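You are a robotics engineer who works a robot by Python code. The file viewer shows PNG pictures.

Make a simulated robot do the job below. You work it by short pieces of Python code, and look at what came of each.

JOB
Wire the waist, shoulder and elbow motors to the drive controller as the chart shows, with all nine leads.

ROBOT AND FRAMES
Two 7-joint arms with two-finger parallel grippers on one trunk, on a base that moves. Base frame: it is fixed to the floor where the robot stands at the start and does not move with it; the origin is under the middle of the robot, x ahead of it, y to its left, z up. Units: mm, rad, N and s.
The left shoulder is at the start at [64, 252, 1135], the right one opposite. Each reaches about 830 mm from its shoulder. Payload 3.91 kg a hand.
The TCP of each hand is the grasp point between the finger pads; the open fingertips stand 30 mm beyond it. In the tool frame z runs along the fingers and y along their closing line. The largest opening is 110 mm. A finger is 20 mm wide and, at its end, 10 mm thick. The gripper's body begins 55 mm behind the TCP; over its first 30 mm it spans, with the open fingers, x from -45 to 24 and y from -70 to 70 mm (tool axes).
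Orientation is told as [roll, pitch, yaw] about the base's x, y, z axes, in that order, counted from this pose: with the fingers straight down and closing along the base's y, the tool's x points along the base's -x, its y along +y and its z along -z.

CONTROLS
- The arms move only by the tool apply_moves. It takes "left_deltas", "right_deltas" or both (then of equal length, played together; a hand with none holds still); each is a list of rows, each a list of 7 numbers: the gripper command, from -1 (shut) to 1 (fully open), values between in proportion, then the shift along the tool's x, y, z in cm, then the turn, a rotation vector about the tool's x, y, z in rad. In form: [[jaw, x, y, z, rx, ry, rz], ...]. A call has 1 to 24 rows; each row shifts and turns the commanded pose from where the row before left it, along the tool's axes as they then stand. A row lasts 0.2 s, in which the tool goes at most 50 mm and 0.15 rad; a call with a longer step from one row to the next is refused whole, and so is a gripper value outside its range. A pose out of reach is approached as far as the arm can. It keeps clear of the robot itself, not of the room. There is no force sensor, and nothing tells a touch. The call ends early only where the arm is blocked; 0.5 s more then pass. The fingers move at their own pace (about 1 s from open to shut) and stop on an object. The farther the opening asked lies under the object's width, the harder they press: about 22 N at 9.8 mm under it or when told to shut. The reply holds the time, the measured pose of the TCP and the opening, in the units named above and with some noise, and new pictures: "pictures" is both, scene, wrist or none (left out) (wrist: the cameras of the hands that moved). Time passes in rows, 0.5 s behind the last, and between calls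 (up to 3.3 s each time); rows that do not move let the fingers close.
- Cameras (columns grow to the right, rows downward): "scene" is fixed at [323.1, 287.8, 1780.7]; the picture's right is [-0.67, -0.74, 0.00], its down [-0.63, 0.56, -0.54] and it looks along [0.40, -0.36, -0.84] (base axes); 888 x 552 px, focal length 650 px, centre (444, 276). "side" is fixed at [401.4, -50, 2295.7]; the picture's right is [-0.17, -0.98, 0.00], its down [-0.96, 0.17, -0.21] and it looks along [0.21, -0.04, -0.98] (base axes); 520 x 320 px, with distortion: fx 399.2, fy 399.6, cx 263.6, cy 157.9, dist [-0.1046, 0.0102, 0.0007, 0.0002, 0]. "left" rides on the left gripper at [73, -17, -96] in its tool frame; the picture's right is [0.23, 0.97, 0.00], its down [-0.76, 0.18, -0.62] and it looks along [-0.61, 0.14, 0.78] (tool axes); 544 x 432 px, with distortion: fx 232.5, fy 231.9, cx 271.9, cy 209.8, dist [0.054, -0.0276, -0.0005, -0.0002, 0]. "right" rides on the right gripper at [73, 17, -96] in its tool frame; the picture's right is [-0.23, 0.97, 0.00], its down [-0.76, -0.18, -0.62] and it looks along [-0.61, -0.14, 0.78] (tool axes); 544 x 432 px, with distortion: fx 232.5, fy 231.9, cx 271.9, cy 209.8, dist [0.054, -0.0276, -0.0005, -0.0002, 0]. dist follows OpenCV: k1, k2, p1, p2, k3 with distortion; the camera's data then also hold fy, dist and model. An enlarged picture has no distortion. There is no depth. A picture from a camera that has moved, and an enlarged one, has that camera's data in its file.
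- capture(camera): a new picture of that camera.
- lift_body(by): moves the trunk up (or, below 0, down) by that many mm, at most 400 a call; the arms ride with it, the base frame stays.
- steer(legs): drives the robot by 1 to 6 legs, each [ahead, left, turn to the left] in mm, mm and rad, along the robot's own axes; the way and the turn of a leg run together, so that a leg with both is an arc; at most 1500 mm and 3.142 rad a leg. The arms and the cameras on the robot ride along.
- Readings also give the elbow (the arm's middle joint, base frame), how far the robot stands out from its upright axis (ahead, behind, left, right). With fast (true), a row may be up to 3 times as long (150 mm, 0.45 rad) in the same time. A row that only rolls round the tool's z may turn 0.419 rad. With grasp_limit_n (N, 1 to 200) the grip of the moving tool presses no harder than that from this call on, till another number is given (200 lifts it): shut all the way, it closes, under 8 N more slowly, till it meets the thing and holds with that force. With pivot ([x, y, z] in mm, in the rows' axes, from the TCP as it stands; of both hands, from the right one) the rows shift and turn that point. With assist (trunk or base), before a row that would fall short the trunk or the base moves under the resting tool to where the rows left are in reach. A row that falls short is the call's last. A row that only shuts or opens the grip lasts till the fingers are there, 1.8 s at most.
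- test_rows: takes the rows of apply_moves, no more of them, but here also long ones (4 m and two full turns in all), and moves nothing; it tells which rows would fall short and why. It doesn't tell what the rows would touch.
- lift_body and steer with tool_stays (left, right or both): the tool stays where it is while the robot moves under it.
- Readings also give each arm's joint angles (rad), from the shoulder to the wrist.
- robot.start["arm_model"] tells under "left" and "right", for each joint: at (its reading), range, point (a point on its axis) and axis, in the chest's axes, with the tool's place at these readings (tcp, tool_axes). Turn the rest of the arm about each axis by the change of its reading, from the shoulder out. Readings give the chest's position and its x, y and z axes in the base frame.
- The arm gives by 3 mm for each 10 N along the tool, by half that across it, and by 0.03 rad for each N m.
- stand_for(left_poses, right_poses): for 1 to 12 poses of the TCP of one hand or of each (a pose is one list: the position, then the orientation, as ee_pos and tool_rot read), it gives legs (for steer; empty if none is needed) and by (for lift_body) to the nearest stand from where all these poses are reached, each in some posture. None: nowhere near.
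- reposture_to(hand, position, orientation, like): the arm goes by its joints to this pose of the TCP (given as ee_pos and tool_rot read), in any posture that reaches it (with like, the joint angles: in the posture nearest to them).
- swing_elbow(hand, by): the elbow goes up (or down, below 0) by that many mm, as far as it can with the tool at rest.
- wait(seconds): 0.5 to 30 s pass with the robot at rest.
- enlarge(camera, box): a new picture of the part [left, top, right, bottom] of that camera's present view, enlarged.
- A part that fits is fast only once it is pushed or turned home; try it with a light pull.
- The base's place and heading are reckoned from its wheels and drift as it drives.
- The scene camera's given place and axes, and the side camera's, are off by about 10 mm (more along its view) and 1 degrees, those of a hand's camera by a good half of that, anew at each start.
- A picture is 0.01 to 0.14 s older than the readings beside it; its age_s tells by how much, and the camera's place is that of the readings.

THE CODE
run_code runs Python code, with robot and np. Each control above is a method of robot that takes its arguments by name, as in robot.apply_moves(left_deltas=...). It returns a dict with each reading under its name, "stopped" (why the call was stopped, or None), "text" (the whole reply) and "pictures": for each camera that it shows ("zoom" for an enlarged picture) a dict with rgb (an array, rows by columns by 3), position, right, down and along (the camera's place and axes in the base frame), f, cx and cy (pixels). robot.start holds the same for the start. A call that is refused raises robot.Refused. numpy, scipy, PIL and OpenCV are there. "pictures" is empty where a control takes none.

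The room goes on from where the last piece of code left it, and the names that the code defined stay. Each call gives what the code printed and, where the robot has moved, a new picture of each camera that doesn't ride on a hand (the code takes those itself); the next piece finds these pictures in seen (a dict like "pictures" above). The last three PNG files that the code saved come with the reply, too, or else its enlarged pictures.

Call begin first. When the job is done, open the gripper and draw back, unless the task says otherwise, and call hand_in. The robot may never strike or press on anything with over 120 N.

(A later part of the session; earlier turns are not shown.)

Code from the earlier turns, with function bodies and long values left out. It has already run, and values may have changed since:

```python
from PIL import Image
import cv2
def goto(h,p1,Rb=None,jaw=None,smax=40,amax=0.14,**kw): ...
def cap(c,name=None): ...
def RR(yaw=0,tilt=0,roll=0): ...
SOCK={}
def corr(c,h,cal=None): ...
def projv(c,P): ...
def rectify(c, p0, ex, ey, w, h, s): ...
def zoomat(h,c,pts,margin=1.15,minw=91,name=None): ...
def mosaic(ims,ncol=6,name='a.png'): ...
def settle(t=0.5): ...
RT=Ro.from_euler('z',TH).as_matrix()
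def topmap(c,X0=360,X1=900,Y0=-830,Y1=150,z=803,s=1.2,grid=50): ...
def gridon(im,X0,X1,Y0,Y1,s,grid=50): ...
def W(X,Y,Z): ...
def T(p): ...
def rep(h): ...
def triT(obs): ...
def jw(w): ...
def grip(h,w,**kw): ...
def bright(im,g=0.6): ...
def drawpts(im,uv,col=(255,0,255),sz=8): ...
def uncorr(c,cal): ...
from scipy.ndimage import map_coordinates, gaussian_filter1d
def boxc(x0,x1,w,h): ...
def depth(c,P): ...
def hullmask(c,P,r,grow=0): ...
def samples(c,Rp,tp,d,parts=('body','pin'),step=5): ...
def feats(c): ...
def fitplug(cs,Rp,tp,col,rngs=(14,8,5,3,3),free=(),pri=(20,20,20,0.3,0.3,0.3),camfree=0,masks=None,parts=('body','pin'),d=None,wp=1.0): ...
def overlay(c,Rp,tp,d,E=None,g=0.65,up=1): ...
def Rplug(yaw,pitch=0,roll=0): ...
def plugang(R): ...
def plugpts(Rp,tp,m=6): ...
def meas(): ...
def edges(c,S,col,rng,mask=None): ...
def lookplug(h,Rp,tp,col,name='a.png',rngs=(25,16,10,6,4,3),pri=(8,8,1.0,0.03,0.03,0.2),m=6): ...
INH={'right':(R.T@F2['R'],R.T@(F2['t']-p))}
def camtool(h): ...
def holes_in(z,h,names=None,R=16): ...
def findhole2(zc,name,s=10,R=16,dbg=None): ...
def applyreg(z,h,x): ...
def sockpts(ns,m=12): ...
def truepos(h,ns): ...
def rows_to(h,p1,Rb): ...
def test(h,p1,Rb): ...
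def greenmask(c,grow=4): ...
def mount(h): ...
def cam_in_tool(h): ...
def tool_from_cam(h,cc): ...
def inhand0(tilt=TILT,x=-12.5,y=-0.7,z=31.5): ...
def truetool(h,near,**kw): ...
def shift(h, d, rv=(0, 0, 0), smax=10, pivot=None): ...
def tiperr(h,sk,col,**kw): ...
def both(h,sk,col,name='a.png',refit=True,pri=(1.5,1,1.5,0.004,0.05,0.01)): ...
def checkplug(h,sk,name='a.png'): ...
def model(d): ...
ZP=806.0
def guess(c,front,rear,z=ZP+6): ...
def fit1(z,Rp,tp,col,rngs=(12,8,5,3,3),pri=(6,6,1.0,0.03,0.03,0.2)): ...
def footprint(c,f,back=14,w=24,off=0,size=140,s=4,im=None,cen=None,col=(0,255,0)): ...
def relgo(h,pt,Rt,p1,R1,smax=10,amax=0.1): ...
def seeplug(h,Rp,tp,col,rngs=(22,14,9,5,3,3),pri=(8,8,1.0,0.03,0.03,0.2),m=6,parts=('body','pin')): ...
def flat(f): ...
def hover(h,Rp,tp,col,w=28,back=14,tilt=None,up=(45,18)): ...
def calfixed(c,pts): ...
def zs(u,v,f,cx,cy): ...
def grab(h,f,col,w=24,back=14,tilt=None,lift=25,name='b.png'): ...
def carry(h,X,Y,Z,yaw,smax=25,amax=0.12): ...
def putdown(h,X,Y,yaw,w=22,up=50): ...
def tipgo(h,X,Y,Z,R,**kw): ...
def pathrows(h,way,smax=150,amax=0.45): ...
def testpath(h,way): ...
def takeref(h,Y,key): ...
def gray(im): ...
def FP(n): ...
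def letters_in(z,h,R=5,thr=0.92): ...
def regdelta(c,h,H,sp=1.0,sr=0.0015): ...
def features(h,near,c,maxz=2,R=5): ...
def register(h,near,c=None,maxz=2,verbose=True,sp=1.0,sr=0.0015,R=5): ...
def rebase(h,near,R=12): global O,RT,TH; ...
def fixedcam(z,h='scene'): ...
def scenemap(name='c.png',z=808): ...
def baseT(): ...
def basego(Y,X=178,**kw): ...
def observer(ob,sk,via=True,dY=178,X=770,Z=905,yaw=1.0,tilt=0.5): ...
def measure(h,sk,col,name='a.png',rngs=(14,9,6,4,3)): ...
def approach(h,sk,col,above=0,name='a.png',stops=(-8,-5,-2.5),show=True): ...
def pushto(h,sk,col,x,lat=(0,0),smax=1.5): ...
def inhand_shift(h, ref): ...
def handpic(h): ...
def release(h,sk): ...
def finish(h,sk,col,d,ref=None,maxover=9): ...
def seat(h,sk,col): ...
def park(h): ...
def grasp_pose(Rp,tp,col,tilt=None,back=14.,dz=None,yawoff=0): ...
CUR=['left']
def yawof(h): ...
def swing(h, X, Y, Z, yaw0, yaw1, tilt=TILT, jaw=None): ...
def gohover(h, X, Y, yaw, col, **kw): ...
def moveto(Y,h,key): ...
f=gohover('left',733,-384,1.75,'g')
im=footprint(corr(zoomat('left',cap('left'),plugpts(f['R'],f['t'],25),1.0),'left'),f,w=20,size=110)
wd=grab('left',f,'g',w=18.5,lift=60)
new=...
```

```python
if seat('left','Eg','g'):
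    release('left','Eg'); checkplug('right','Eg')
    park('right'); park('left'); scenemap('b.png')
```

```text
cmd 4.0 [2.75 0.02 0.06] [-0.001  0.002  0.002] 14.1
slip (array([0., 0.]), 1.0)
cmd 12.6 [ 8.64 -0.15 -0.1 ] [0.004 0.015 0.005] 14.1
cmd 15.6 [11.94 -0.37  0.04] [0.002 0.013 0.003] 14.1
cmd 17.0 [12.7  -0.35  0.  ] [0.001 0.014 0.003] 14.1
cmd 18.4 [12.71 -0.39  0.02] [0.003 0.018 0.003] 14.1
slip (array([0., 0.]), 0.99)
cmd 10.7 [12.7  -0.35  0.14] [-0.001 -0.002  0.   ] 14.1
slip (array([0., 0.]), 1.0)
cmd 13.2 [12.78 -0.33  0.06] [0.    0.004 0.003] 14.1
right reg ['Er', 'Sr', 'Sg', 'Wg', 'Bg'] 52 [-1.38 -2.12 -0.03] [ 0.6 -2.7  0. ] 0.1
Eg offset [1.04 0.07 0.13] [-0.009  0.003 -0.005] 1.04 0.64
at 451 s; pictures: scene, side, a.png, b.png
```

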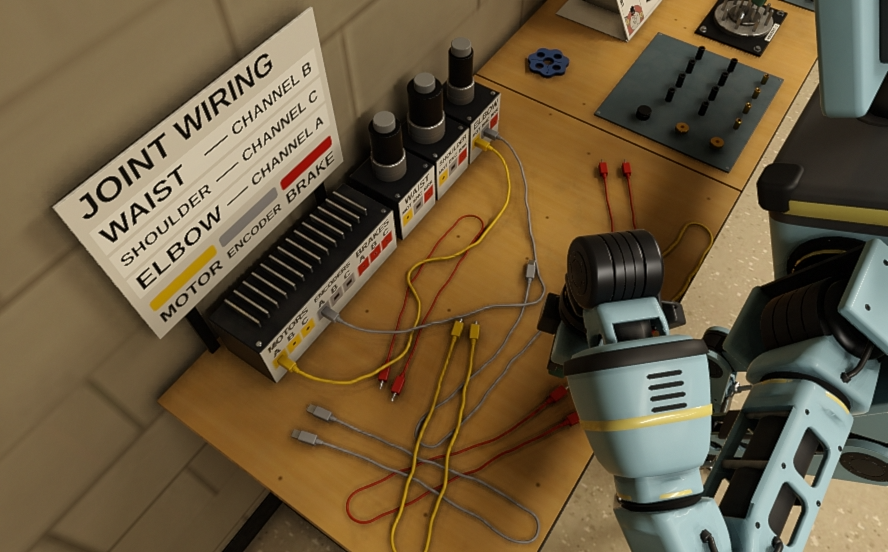

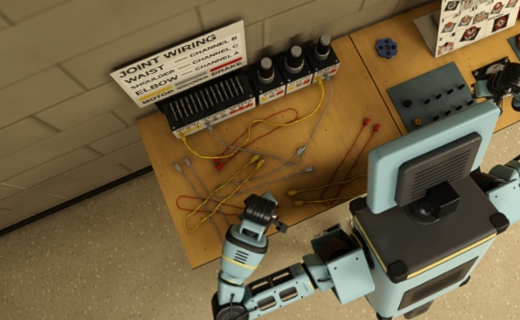

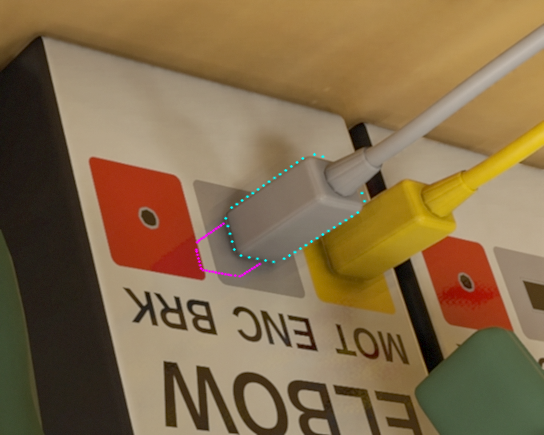

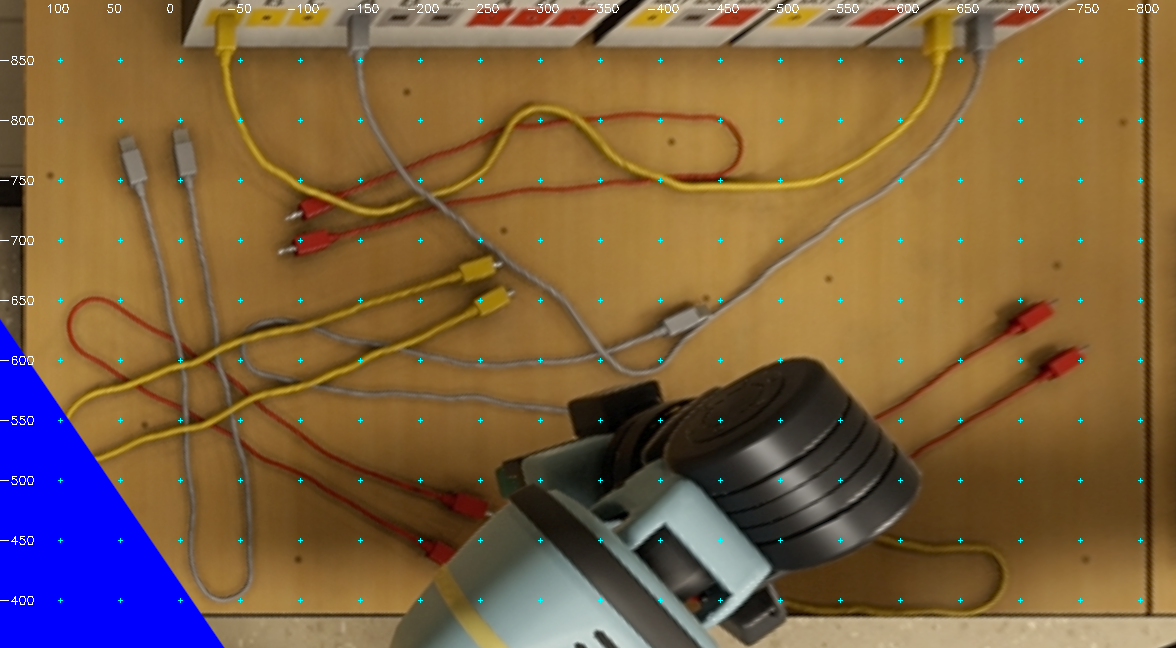

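```python
moveto(-400,'left','Br')
f=gohover('left',698,-110,1.83,'r')
c=cap('left'); z=corr(zoomat('left',c,plugpts(f['R'],f['t'],45),1.0),'left'); Image.fromarray(bright(z['rgb'])).save('b.png')
```

```text
base (array([ 177.487, -400.829]), np.float64(-0.020285136363184075))
left reg ['Br', 'Ar', 'Cr', 'Cg', 'Wy', 'Bg'] 22 [ 1.41 -2.26 -0.79] [-0.2 -3.3  1.1] 0.07
rebase [-1.8  1.6] -0.0011 dz 0.6 28 res 0.029570581159406053
left reg ['Br', 'Ar', 'Cr', 'Cg', 'Wy', 'Bg'] 19 [ 0.07  0.09 -0.65] [-0.4 -2.9 -0.2] 0.07
plug [695.4 -92.  804.8] [1.816 0.006 0.044] 0.52 0.91 137
plug [696.  -93.2 805.3] [ 1.832  0.002 -0.017] 0.34 0.99 148
left T [ 697.4 -116.6  850.1] roll,tilt,yaw [0.003 0.3   1.813] w 30.1 [1.934, 0.757, -1.749, 1.641, -1.777, 1.609, -0.394] t 463.2
at 463 s; pictures: scene, side, a.png, b.png
```

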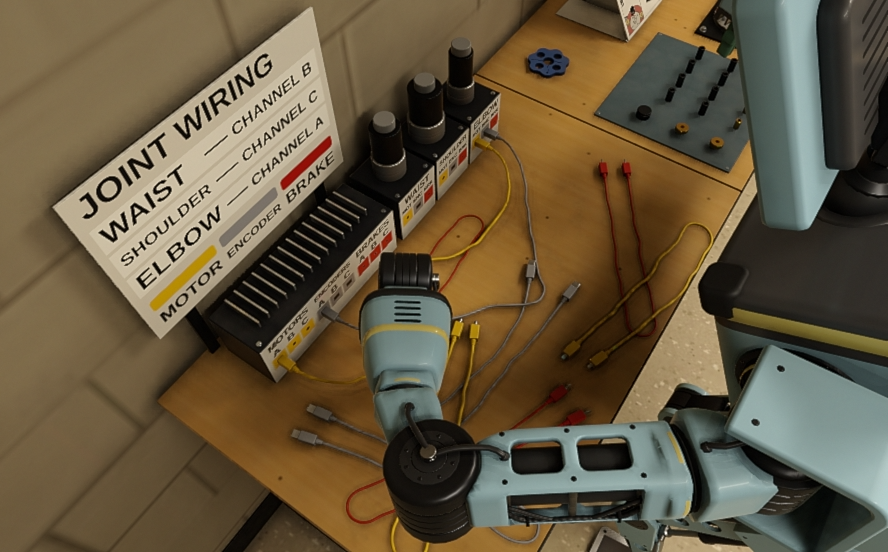

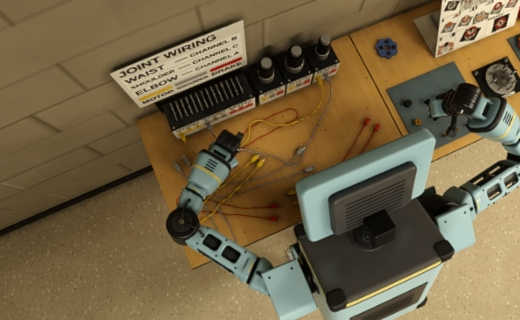

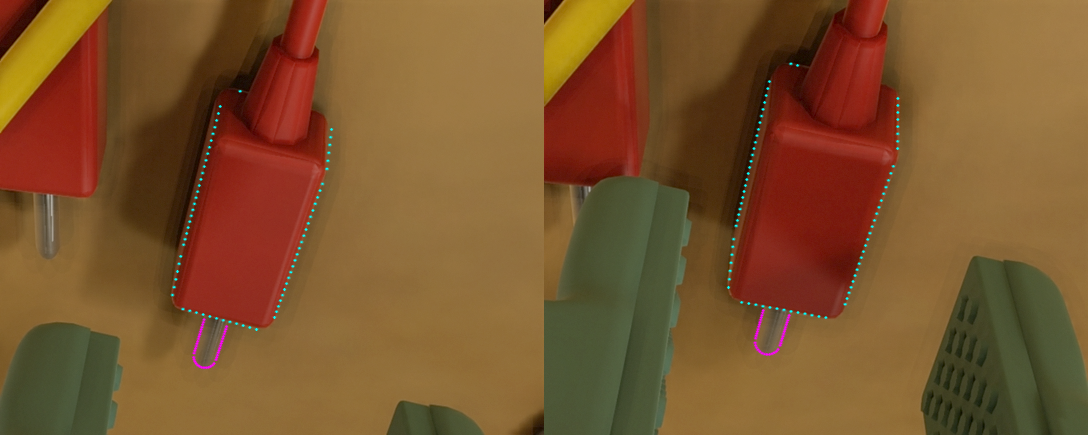

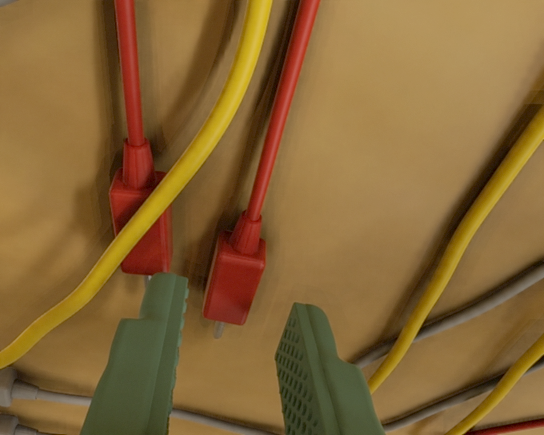

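```python
fa=fit1(z,*guess(z,(146,272),(140,192)),'r',rngs=(5,4,3))
for x in (0,-28):
    P=fa['t']+fa['R']@[x,7.5,0]; print('other plug edge in this frame',(f['R'].T@(P-f['t'])).round(1))
im=footprint(z,f,w=18,size=110); mosaic([im,overlay(z,fa['R'],fa['t'],fa['d'])],2)
```

```text
plug [726.  -99.7 805.9] [ 1.968 -0.001 -0.001] 0.45 0.85
other plug edge in this frame [-15.  -19.9   0.3]
other plug edge in this frame [-42.7 -23.7   0.1]
at 463 s; pictures: a.png
```

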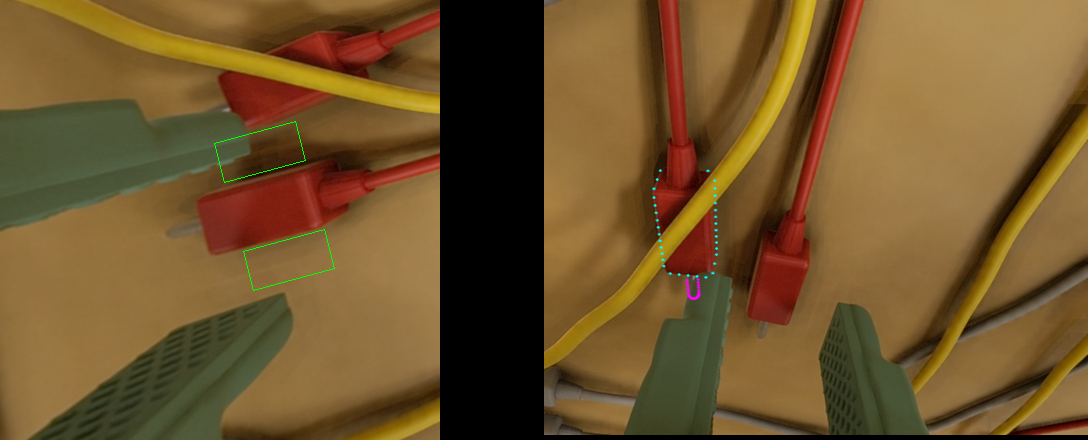

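```python
wd=grab('left',f,'r',w=18,lift=50)
if 12<wd<16:
    carry('left',700,-150,890,1.2,smax=15); carry('left',760,-240,890,0.4,smax=15); carry('left',800,SOCK['Br'][1],872,0.0,smax=15); settle(); rep('left')
    goto('right',W(680,-600,1020),RR(0.4,0.4)); observer('right','Br',dY=185,yaw=0.85,Z=915)
    new=measure('left','Br','r')
    cap('right','c.png')
```

```text
left T [ 700.7 -115.8  832.9] roll,tilt,yaw [-0.003  0.303  1.833] w 13.9 [1.902, 0.745, -1.759, 1.616, -1.803, 1.58, -0.379] t 466.5
left T [ 776.8 -271.1  900.3] roll,tilt,yaw [ 0.006  0.295 -0.004] w 13.9 [2.033, 0.524, -1.723, 1.58, -1.85, 1.286, -2.011] t 473.1
right T [ 770.4 -456.7  915. ] roll,tilt,yaw [0.008 0.506 0.843] w 0.0 [1.988, 0.459, -1.653, 1.573, -1.759, 0.977, -2.838] t 478.1
left reg ['Cr', 'Wy', 'Wg'] 6 [-0.73 -0.91 -0.69] [-0.  -1.1  1.6] 0.07
right reg ['Br', 'Ar', 'Cr', 'Cg', 'Wr'] 28 [-0.6   0.69 -0.89] [ 1.  -4.1  0.4] 0.1
in hand [-13.8   -1.1   32.76] -> [-13.21  -0.88  31.74] turn [0.    0.005 0.007] 0.49 0.88 [64, 84]
at 478 s; pictures: scene, side, b.png, a.png, c.png
```

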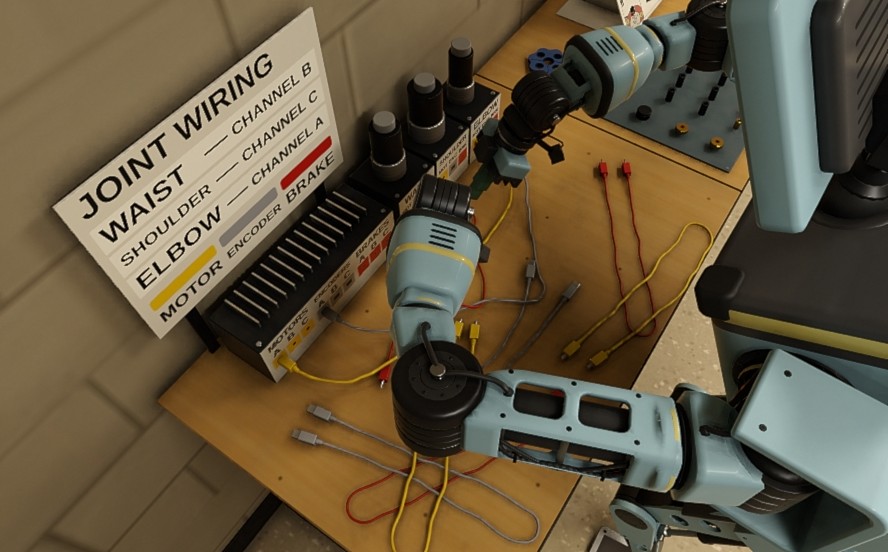

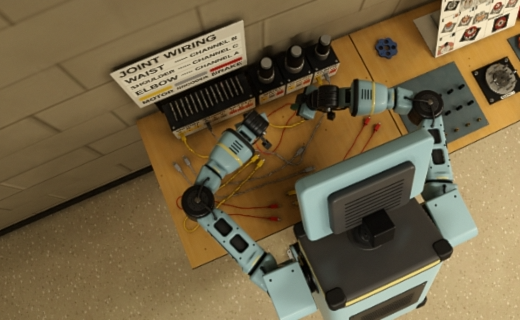

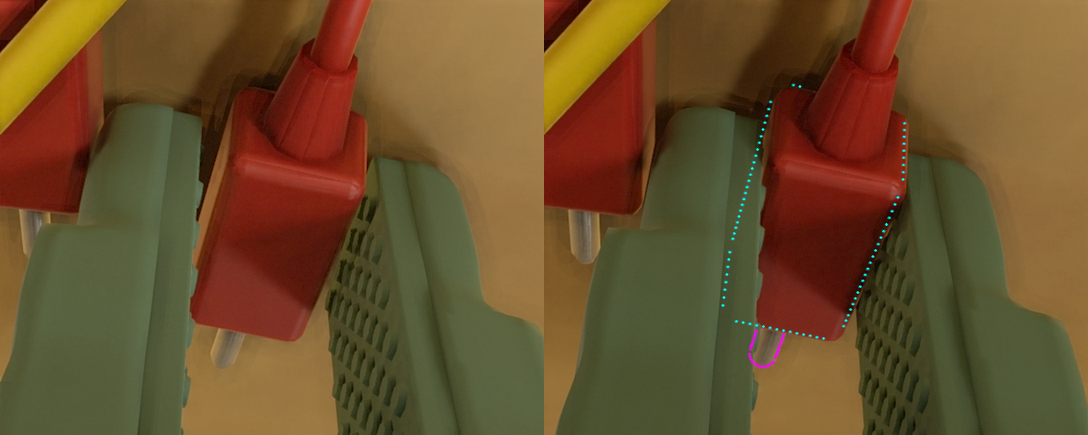

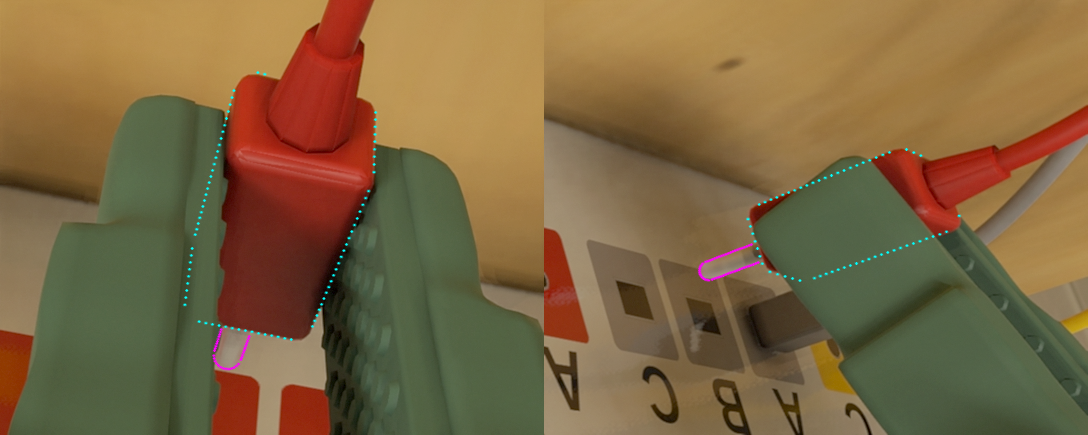

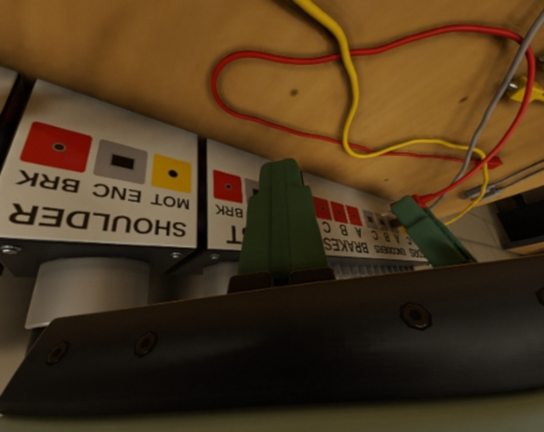

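```python
INH['left']=new
tip=approach('left','Br','r')
```

```text
start [-51.3    0.53  23.46] [0.006 0.009 0.004]
-12.0 [-11.25   0.64  -0.64] [ 0.003 -0.001  0.003]
-8 [-8.59  0.21  0.45] [ 0.001 -0.     0.002]
-5 [-5.06 -0.27  0.45] [0.001 0.001 0.002]
left reg ['Cr', 'Cg', 'Bg'] 3 [-0.62 -0.11 -0.65] [-1.6 -0.9  0.3] 0.13
right reg ['Br', 'Cr', 'Wr'] 13 [-0.61  0.67 -0.7 ] [ 0.9 -3.3  0.6] 0.08
by holder: tip [-2.73  0.01  0.29] [ 0.002 -0.     0.003]
by fit:    tip [-2.53  0.19  0.46] [0.002 0.001 0.007] 0.64 0.79
at 483 s; pictures: scene, side, a.png
```

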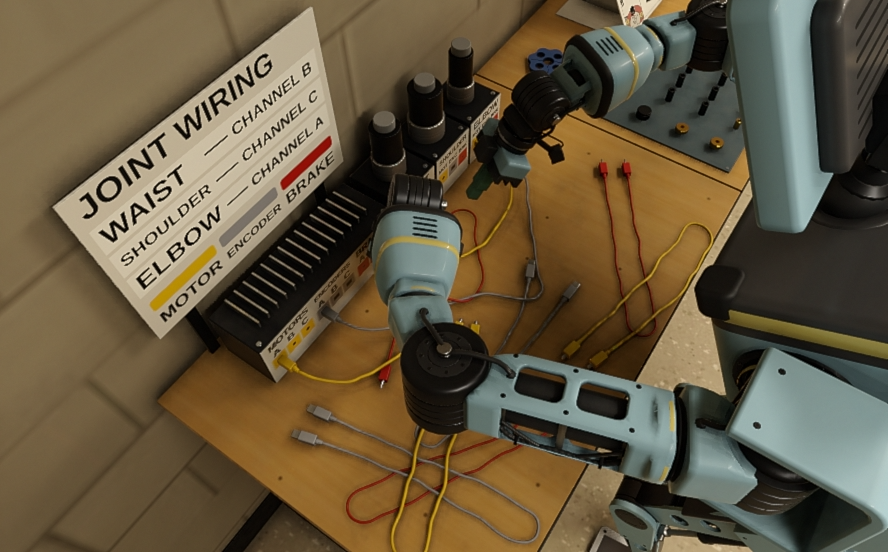

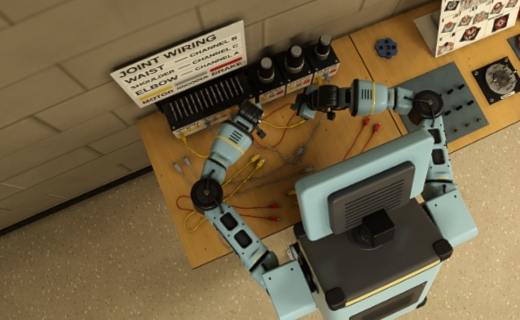

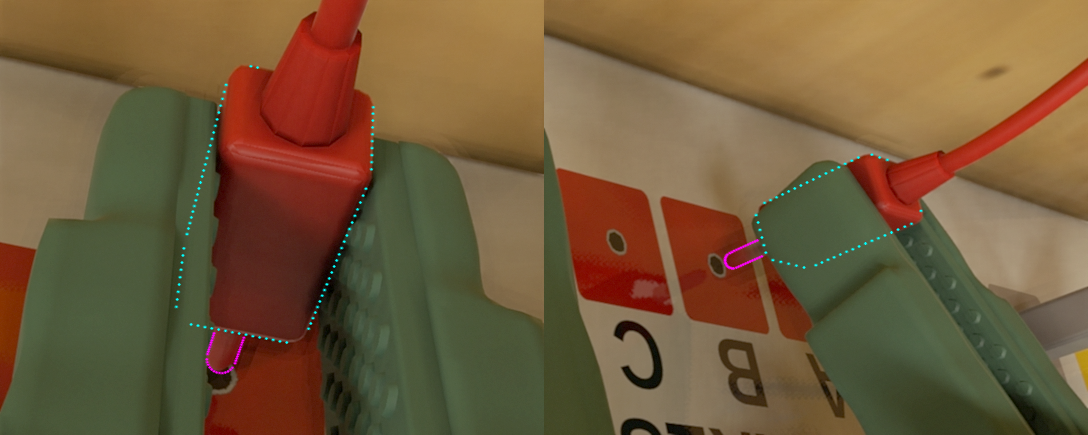

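```python
shift('left',[0,0,-0.3])
if seat('left','Br','r'):
    release('left','Br'); checkplug('right','Br')
    park('right'); park('left'); scenemap('b.png')
```

```text
cmd 4.0 [ 3.09  0.12 -0.3 ] [0.002 0.002 0.004] 13.9
slip (array([0., 0.]), 1.0)
cmd 14.0 [ 9.87  0.09 -0.38] [0.005 0.011 0.004] 13.9
cmd 17.0 [13.27  0.1  -0.34] [0.004 0.01  0.005] 13.9
cmd 18.4 [14.55  0.06 -0.59] [0.003 0.016 0.004] 13.9
cmd 19.8 [14.36  0.09 -0.43] [0.004 0.017 0.004] 13.9
slip (array([0., 0.]), 0.99)
cmd 12.4 [14.48  0.1  -0.33] [ 0.003 -0.003  0.005] 13.9
slip (array([0., 0.]), 0.99)
cmd 14.9 [14.45  0.11 -0.32] [ 0.003 -0.002  0.004] 13.9
right reg ['Ar', 'Cr', 'Cg', 'Bg', 'Wr'] 19 [-0.89  0.76 -0.82] [ 0.9 -4.7  0.1] 0.13
Br offset [0.75 0.01 0.13] [-0.005 -0.006  0.018] 0.72 0.72
at 504 s; pictures: scene, side, a.png, b.png
```

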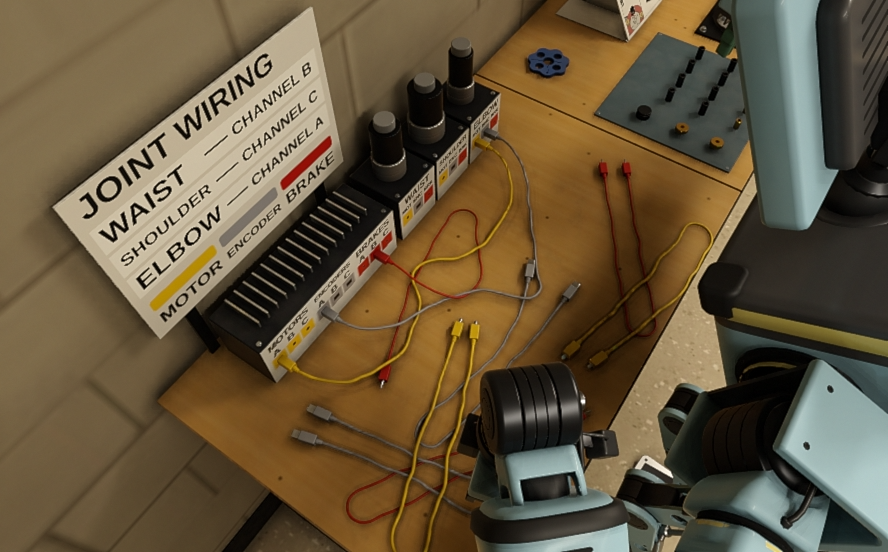

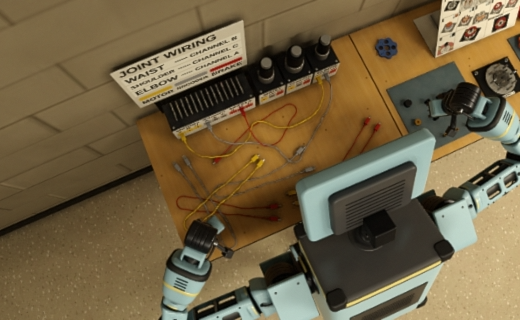

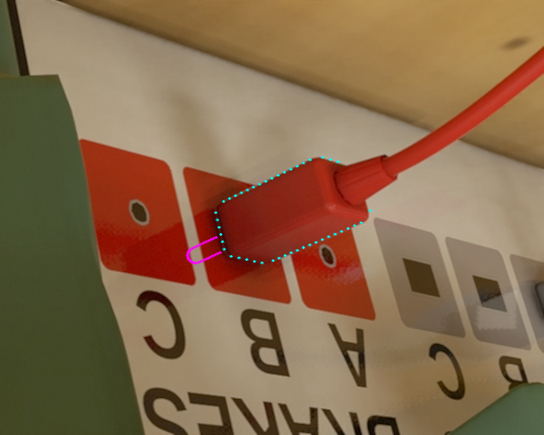

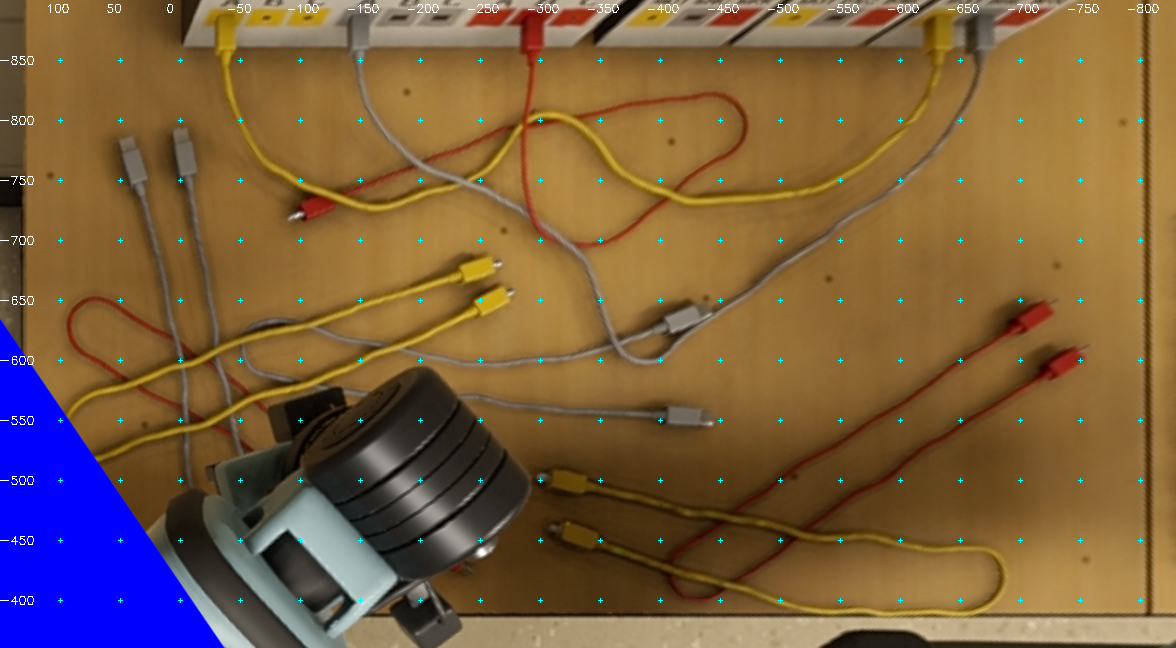

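```python
swing('left',725,-165,930,yawof('left'),1.57,0.0,jaw=jw(20))
goto('left',W(728,-160,870),RR(1.57,0.0)); settle()
c=cap('left'); z=corr(zoomat('left',c,[W(735+a,-140+b,806) for a in(-50,50) for b in (-70,70)],1.0),'left')
def topzoom(z,X,Y,size=160,s=4,zz=ZP,grid=20):
    im,_=rectify(z,W(X,Y,zz),-RT[:,1],-RT[:,0],size,size,s)
    return gridon(bright(im),X-size/2,X+size/2,Y-size/2,Y+size/2,s,grid)
mosaic([topzoom(z,735,-140),bright(z['rgb'])],2)
```

```text
at 508 s; pictures: scene, side, a.png
```

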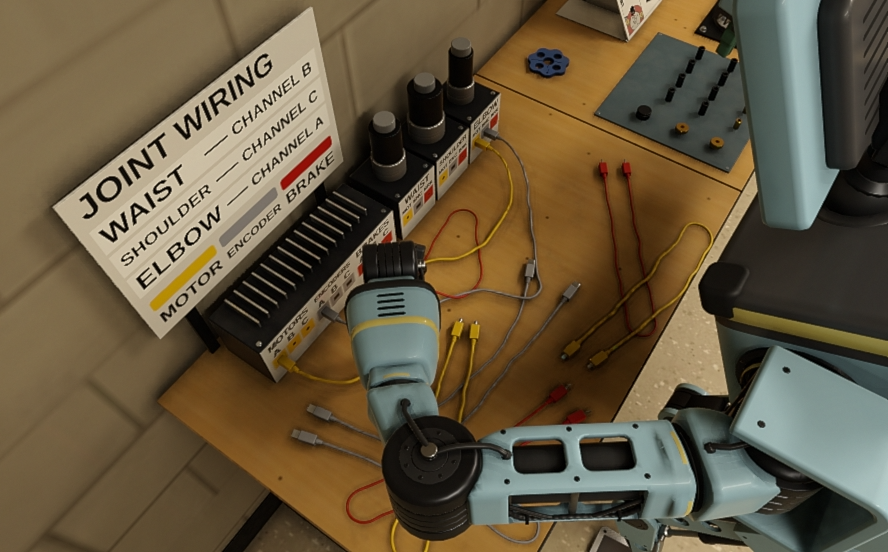

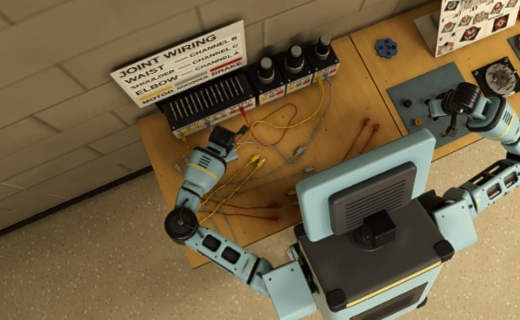

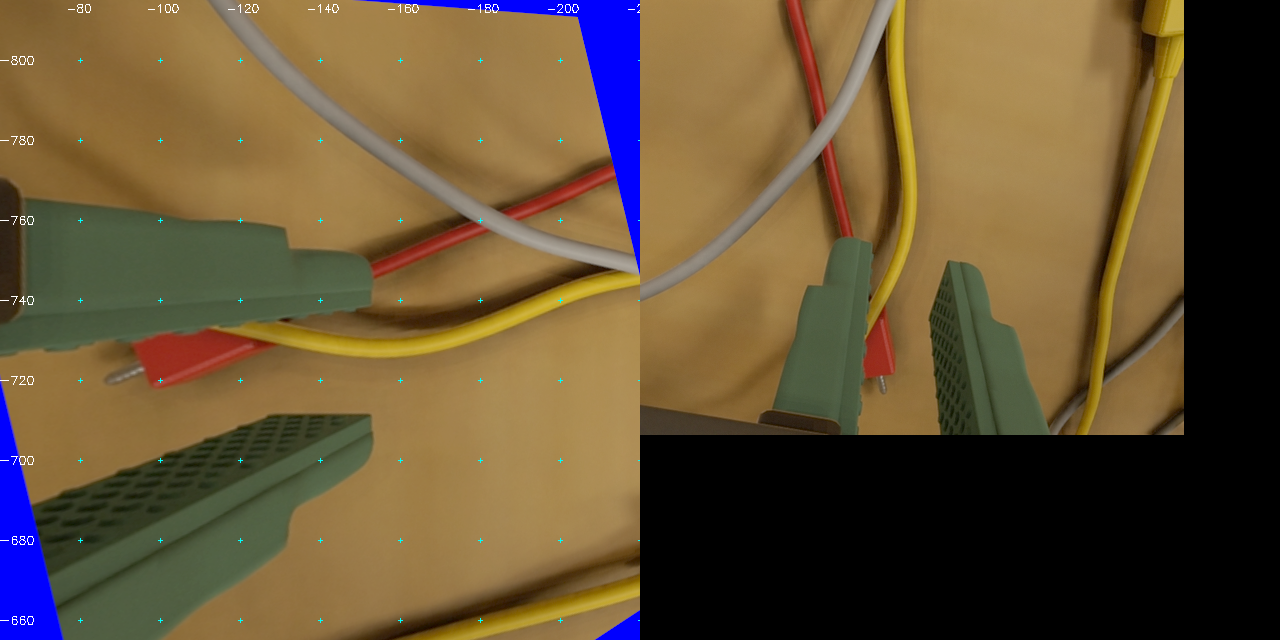

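```python
def cablemask(im,col):
    f=cv2.GaussianBlur(np.asarray(im).astype(np.float32),(0,0),1.0)+3
    a=f[...,1]/f[...,0]; b=f[...,2]/f[...,1]
    if col=='y': return (a>0.68)&(a<0.95)&(b<0.25)&(f[...,0]>40)
    if col=='r': return (a<0.42)
    return (a>0.75)&(a<1.0)&(b>0.66)
def cable3d(cs,col,X,Y,dirv,span=25,zr=(800,860)):
    # best centre in the vertical plane through (X,Y) normal to dirv
    n=np.array([-dirv[1],dirv[0]]); ss=np.arange(-span,span,0.5); zz=np.arange(*zr,0.5)
    P=np.array([[W(X+s*n[0],Y+s*n[1],q) for s in ss] for q in zz]); sc=np.ones(P.shape[:2])
    for c in cs:
        d=cv2.distanceTransform(cablemask(c['rgb'],col).astype(np.uint8),cv2.DIST_L2,3); uv=projv(c,P)-0.5
        sc*=map_coordinates(d,[uv[...,1],uv[...,0]],order=1)
    i,j=np.unravel_index(sc.argmax(),sc.shape); return T(P[i,j]).round(1),round(float(sc.max()),1)
box=[W(755+a,-85+b,815) for a in(-45,45) for b in (-50,50)]
goto('left',W(745,-75,900),RR(1.0,0.0),jaw=1.0); settle()
za=corr(zoomat('left',cap('left'),box,1.0),'left')
goto('left',W(690,-85,890),RR(0.0,0.3)); settle()
zb=corr(zoomat('left',cap('left'),box,1.0),'left')
for X,Y,d in [(775,-52,(0.8,0.6)),(760,-70,(0.55,0.83)),(748,-85,(0.45,0.9)),(738,-105,(0.3,0.95))]: print(cable3d([za,zb],'y',X,Y,d))
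mosaic([bright(za['rgb']),bright(zb['rgb'])],2)
```

```text
(array([772.3, -48.4, 838.5]), 39.8)
(array([755. , -66.7, 831.5]), 7.7)
(array([746.7, -84.3, 827.5]), 25.1)
(array([ 739. , -105.3,  820. ]), 74.8)
at 513 s; pictures: scene, side, a.png
```

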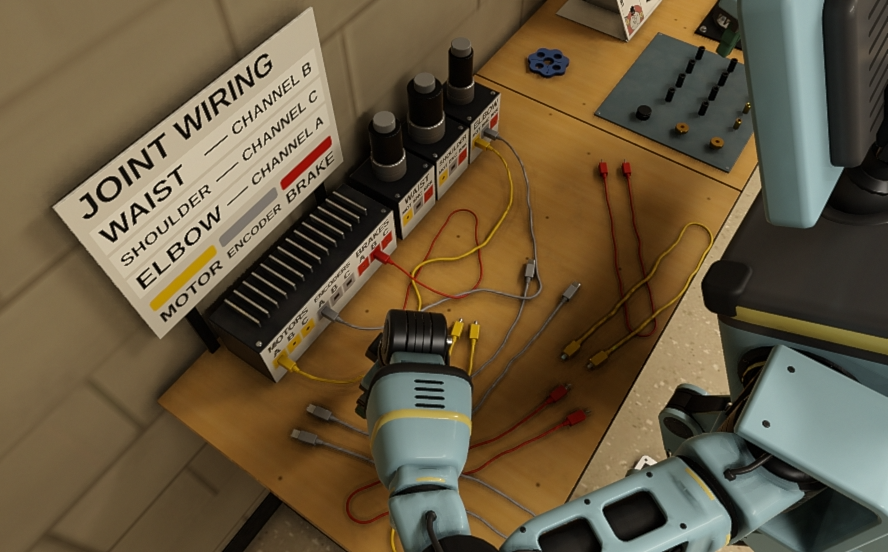

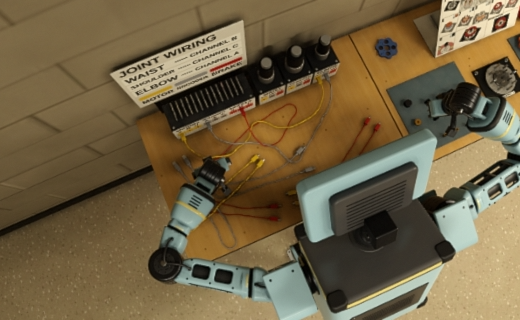

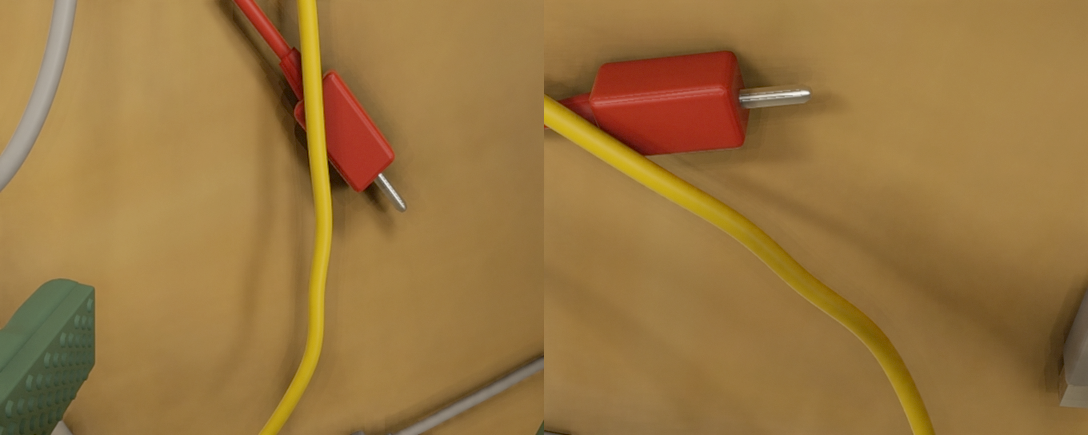

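```python
CUR[0]='left'
fa=fit1(zb,Rplug(1.968),W(726,-99.7,806),'r',rngs=(14,8,5,3))
Rp,tp=flat(fa); pg,Rg=grasp_pose(Rp,tp,'r',tilt=0.0,back=-12)
swing('left',*T(pg+[0,0,60]),0.0,plugang(Rp)[0],0.0,jaw=jw(16)); goto('left',pg+[0,0,35],Rg); settle()
f=seeplug('left',Rp,tp,'r',rngs=(14,9,5,3))
Rp,tp=flat(f); pg,Rg=grasp_pose(Rp,tp,'r',tilt=0.0,back=-12)
grip('left',13)
relgo('left',f['pt'],f['Rt'],pg,Rg,smax=6); settle(); i1=handpic('left')['rgb']
wd=grip('left',0); print(wd); settle(); i2=handpic('left')['rgb']
if 1.5<wd<4.5:
    d=RT.T@Rp[:,0]
    shift('left',d*45+[0,0,1],smax=6); settle(); grip('left',14); settle(); shift('left',[0,0,50],smax=15); settle()
c=cap('left'); z=corr(zoomat('left',c,plugpts(Rp,tp+Rp[:,0]*45,30),1.0),'left')
mosaic([f['im'],bright(i1),bright(i2),bright(z['rgb'])],2)
```

```text
plug [724.1 -99.9 805.6] [ 1.969 -0.02  -0.001] 0.55 0.88
plug [724.1 -99.9 805.5] [ 1.952  0.004 -0.027] 0.36 0.87 120
1.9
at 527 s; pictures: scene, side, a.png
```

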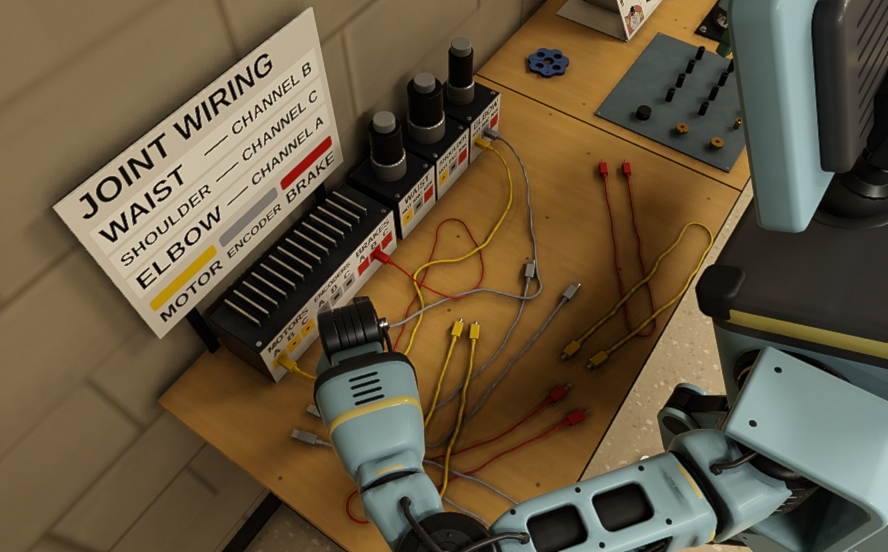

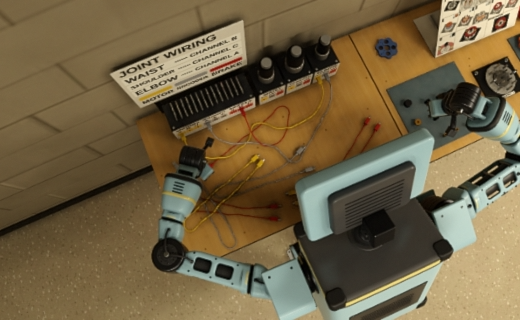

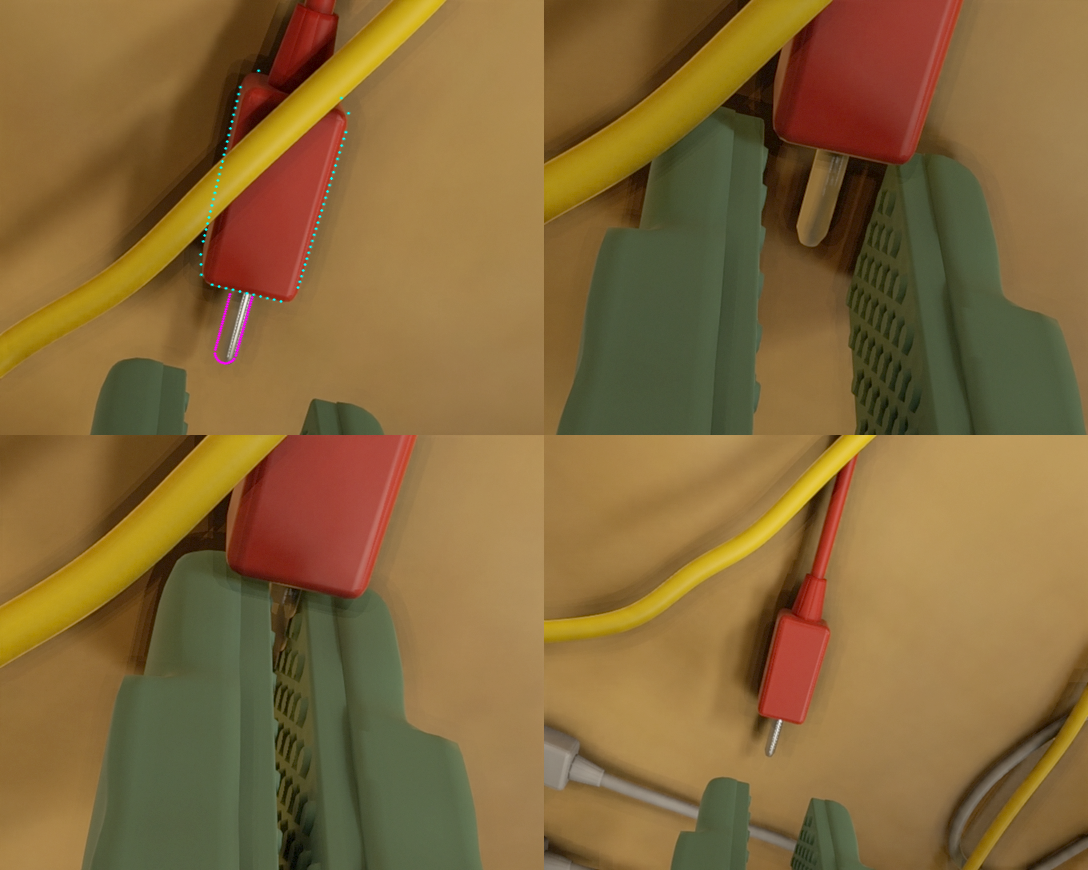

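```python
Rp,tp=guess(z,(781-544,721-435),(805-544,620-435)); print(T(tp),plugang(Rp))
f=hover('left',Rp,tp,'r')
wd=grab('left',f,'r',w=24,lift=60)
if 12<wd<16:
    carry('left',670,-130,930,1.3,smax=15); carry('left',660,-290,950,0.5,smax=15); settle()
    goto('right',W(640,-680,1000),RR(0.6,0.4),jaw=1.0); settle(); cap('right','c.png')
```

```text
[708.027 -58.447 806.   ] [1.969 0.    0.   ]
plug [709.2 -57.3 805.4] [ 1.939  0.022 -0.017] 0.15 0.97 144
plug [706.6 -55.8 806.1] [ 1.939  0.003 -0.013] 0.3 1.0 144
left T [715.9 -80.  850.6] roll,tilt,yaw [-0.003  0.305  1.946] w 30.1 [1.937, 0.789, -1.738, 1.539, -1.758, 1.609, -0.401] t 529.6
left T [714.9 -78.8 833.2] roll,tilt,yaw [0.005 0.302 1.94 ] w 13.8 [1.908, 0.778, -1.745, 1.515, -1.772, 1.58, -0.41] t 532.6
at 542 s; pictures: scene, side, a.png, b.png, c.png
```

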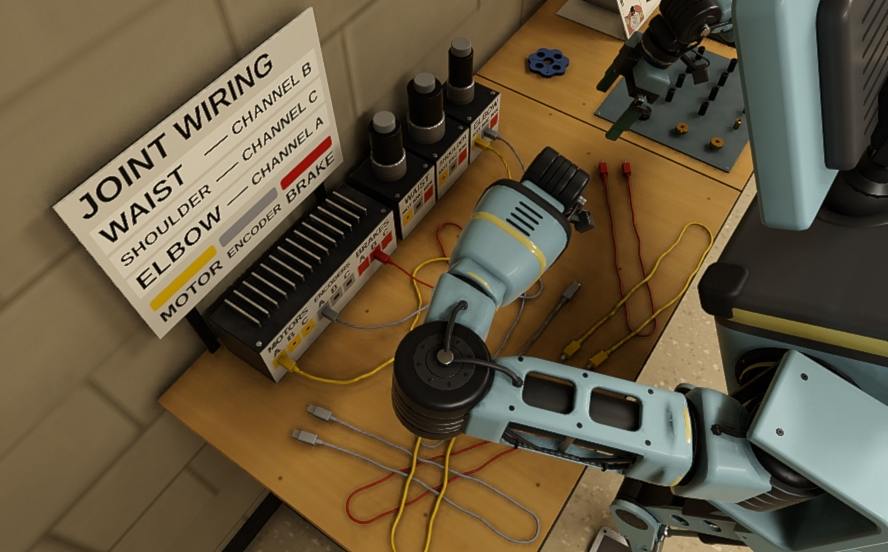

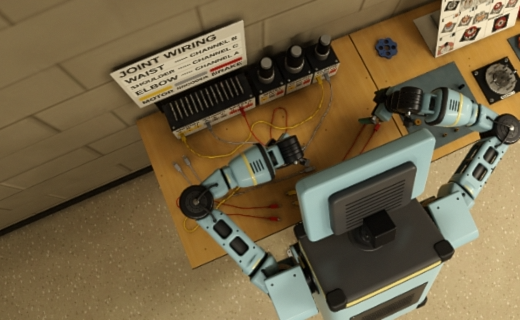

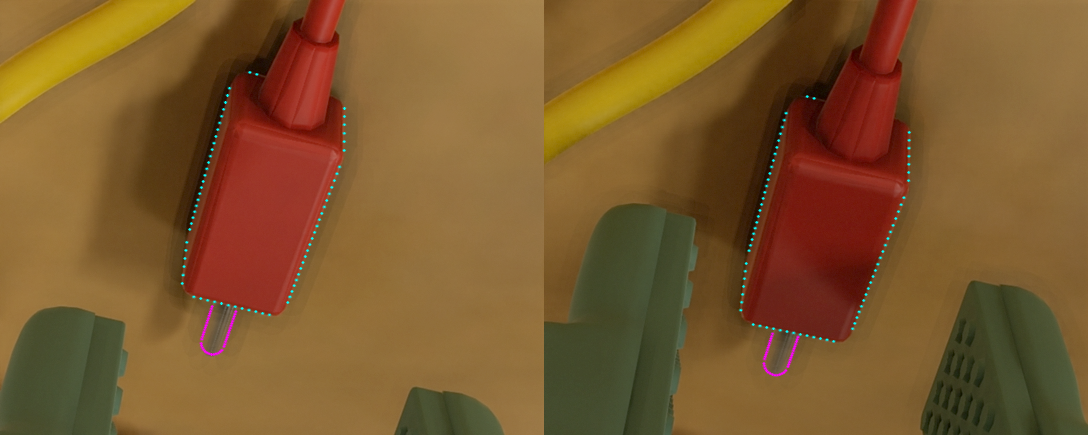

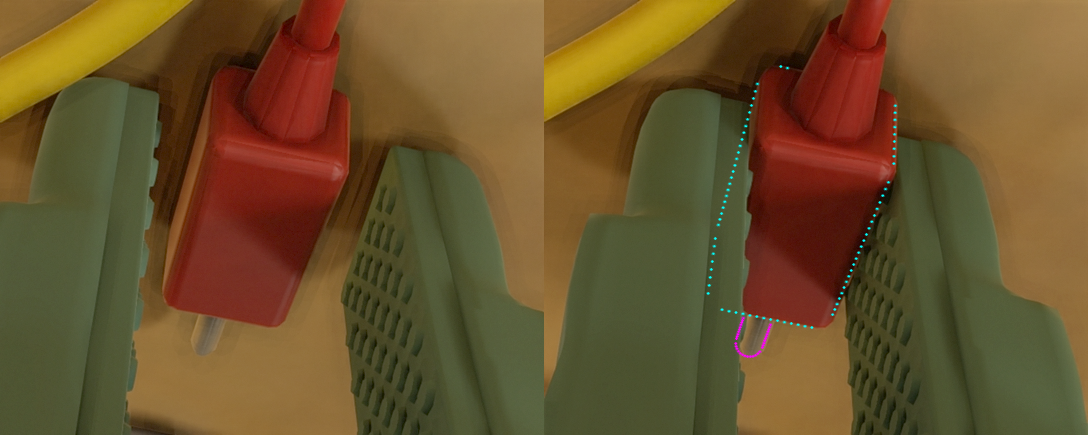

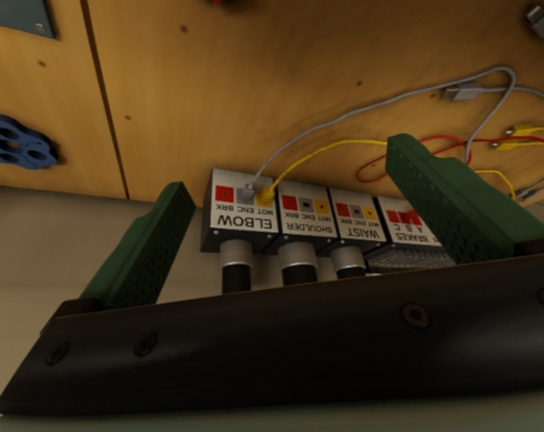

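```python
carry('left',700,-420,930,0.0,smax=12); carry('left',800,SOCK['Wr'][1],872,0.0,smax=12); settle(); rep('left')
observer('right','Wr',dY=185,yaw=0.68,Z=925,X=765)
new=measure('left','Wr','r')
cap('right','c.png');
```

```text
left T [ 777.1 -433.4  900.4] roll,tilt,yaw [-0.002  0.3    0.003] w 13.8 [1.99, 0.082, -1.688, 1.243, -1.859, 1.335, -1.904] t 547.4
right T [ 764.6 -620.4  924. ] roll,tilt,yaw [-0.002  0.5    0.681] w 0.2 [1.892, 0.846, -1.525, 1.728, -1.773, 1.038, -2.93] t 551.2
left reg ['Sy', 'Sg', 'Sr'] 10 [ 0.03  0.22 -0.53] [ 0.2 -1.9  2.5] 0.07
right reg ['Wr', 'Wg', 'Sy', 'Wy'] 32 [ 0.3  -0.42  0.1 ] [ 0.4 -3.6  1.3] 0.08
in hand [-13.8   -1.1   32.76] -> [-13.04  -0.97  31.66] turn [-0.    -0.015  0.002] 0.54 0.8 [55, 78]
at 551 s; pictures: scene, side, a.png, c.png
```

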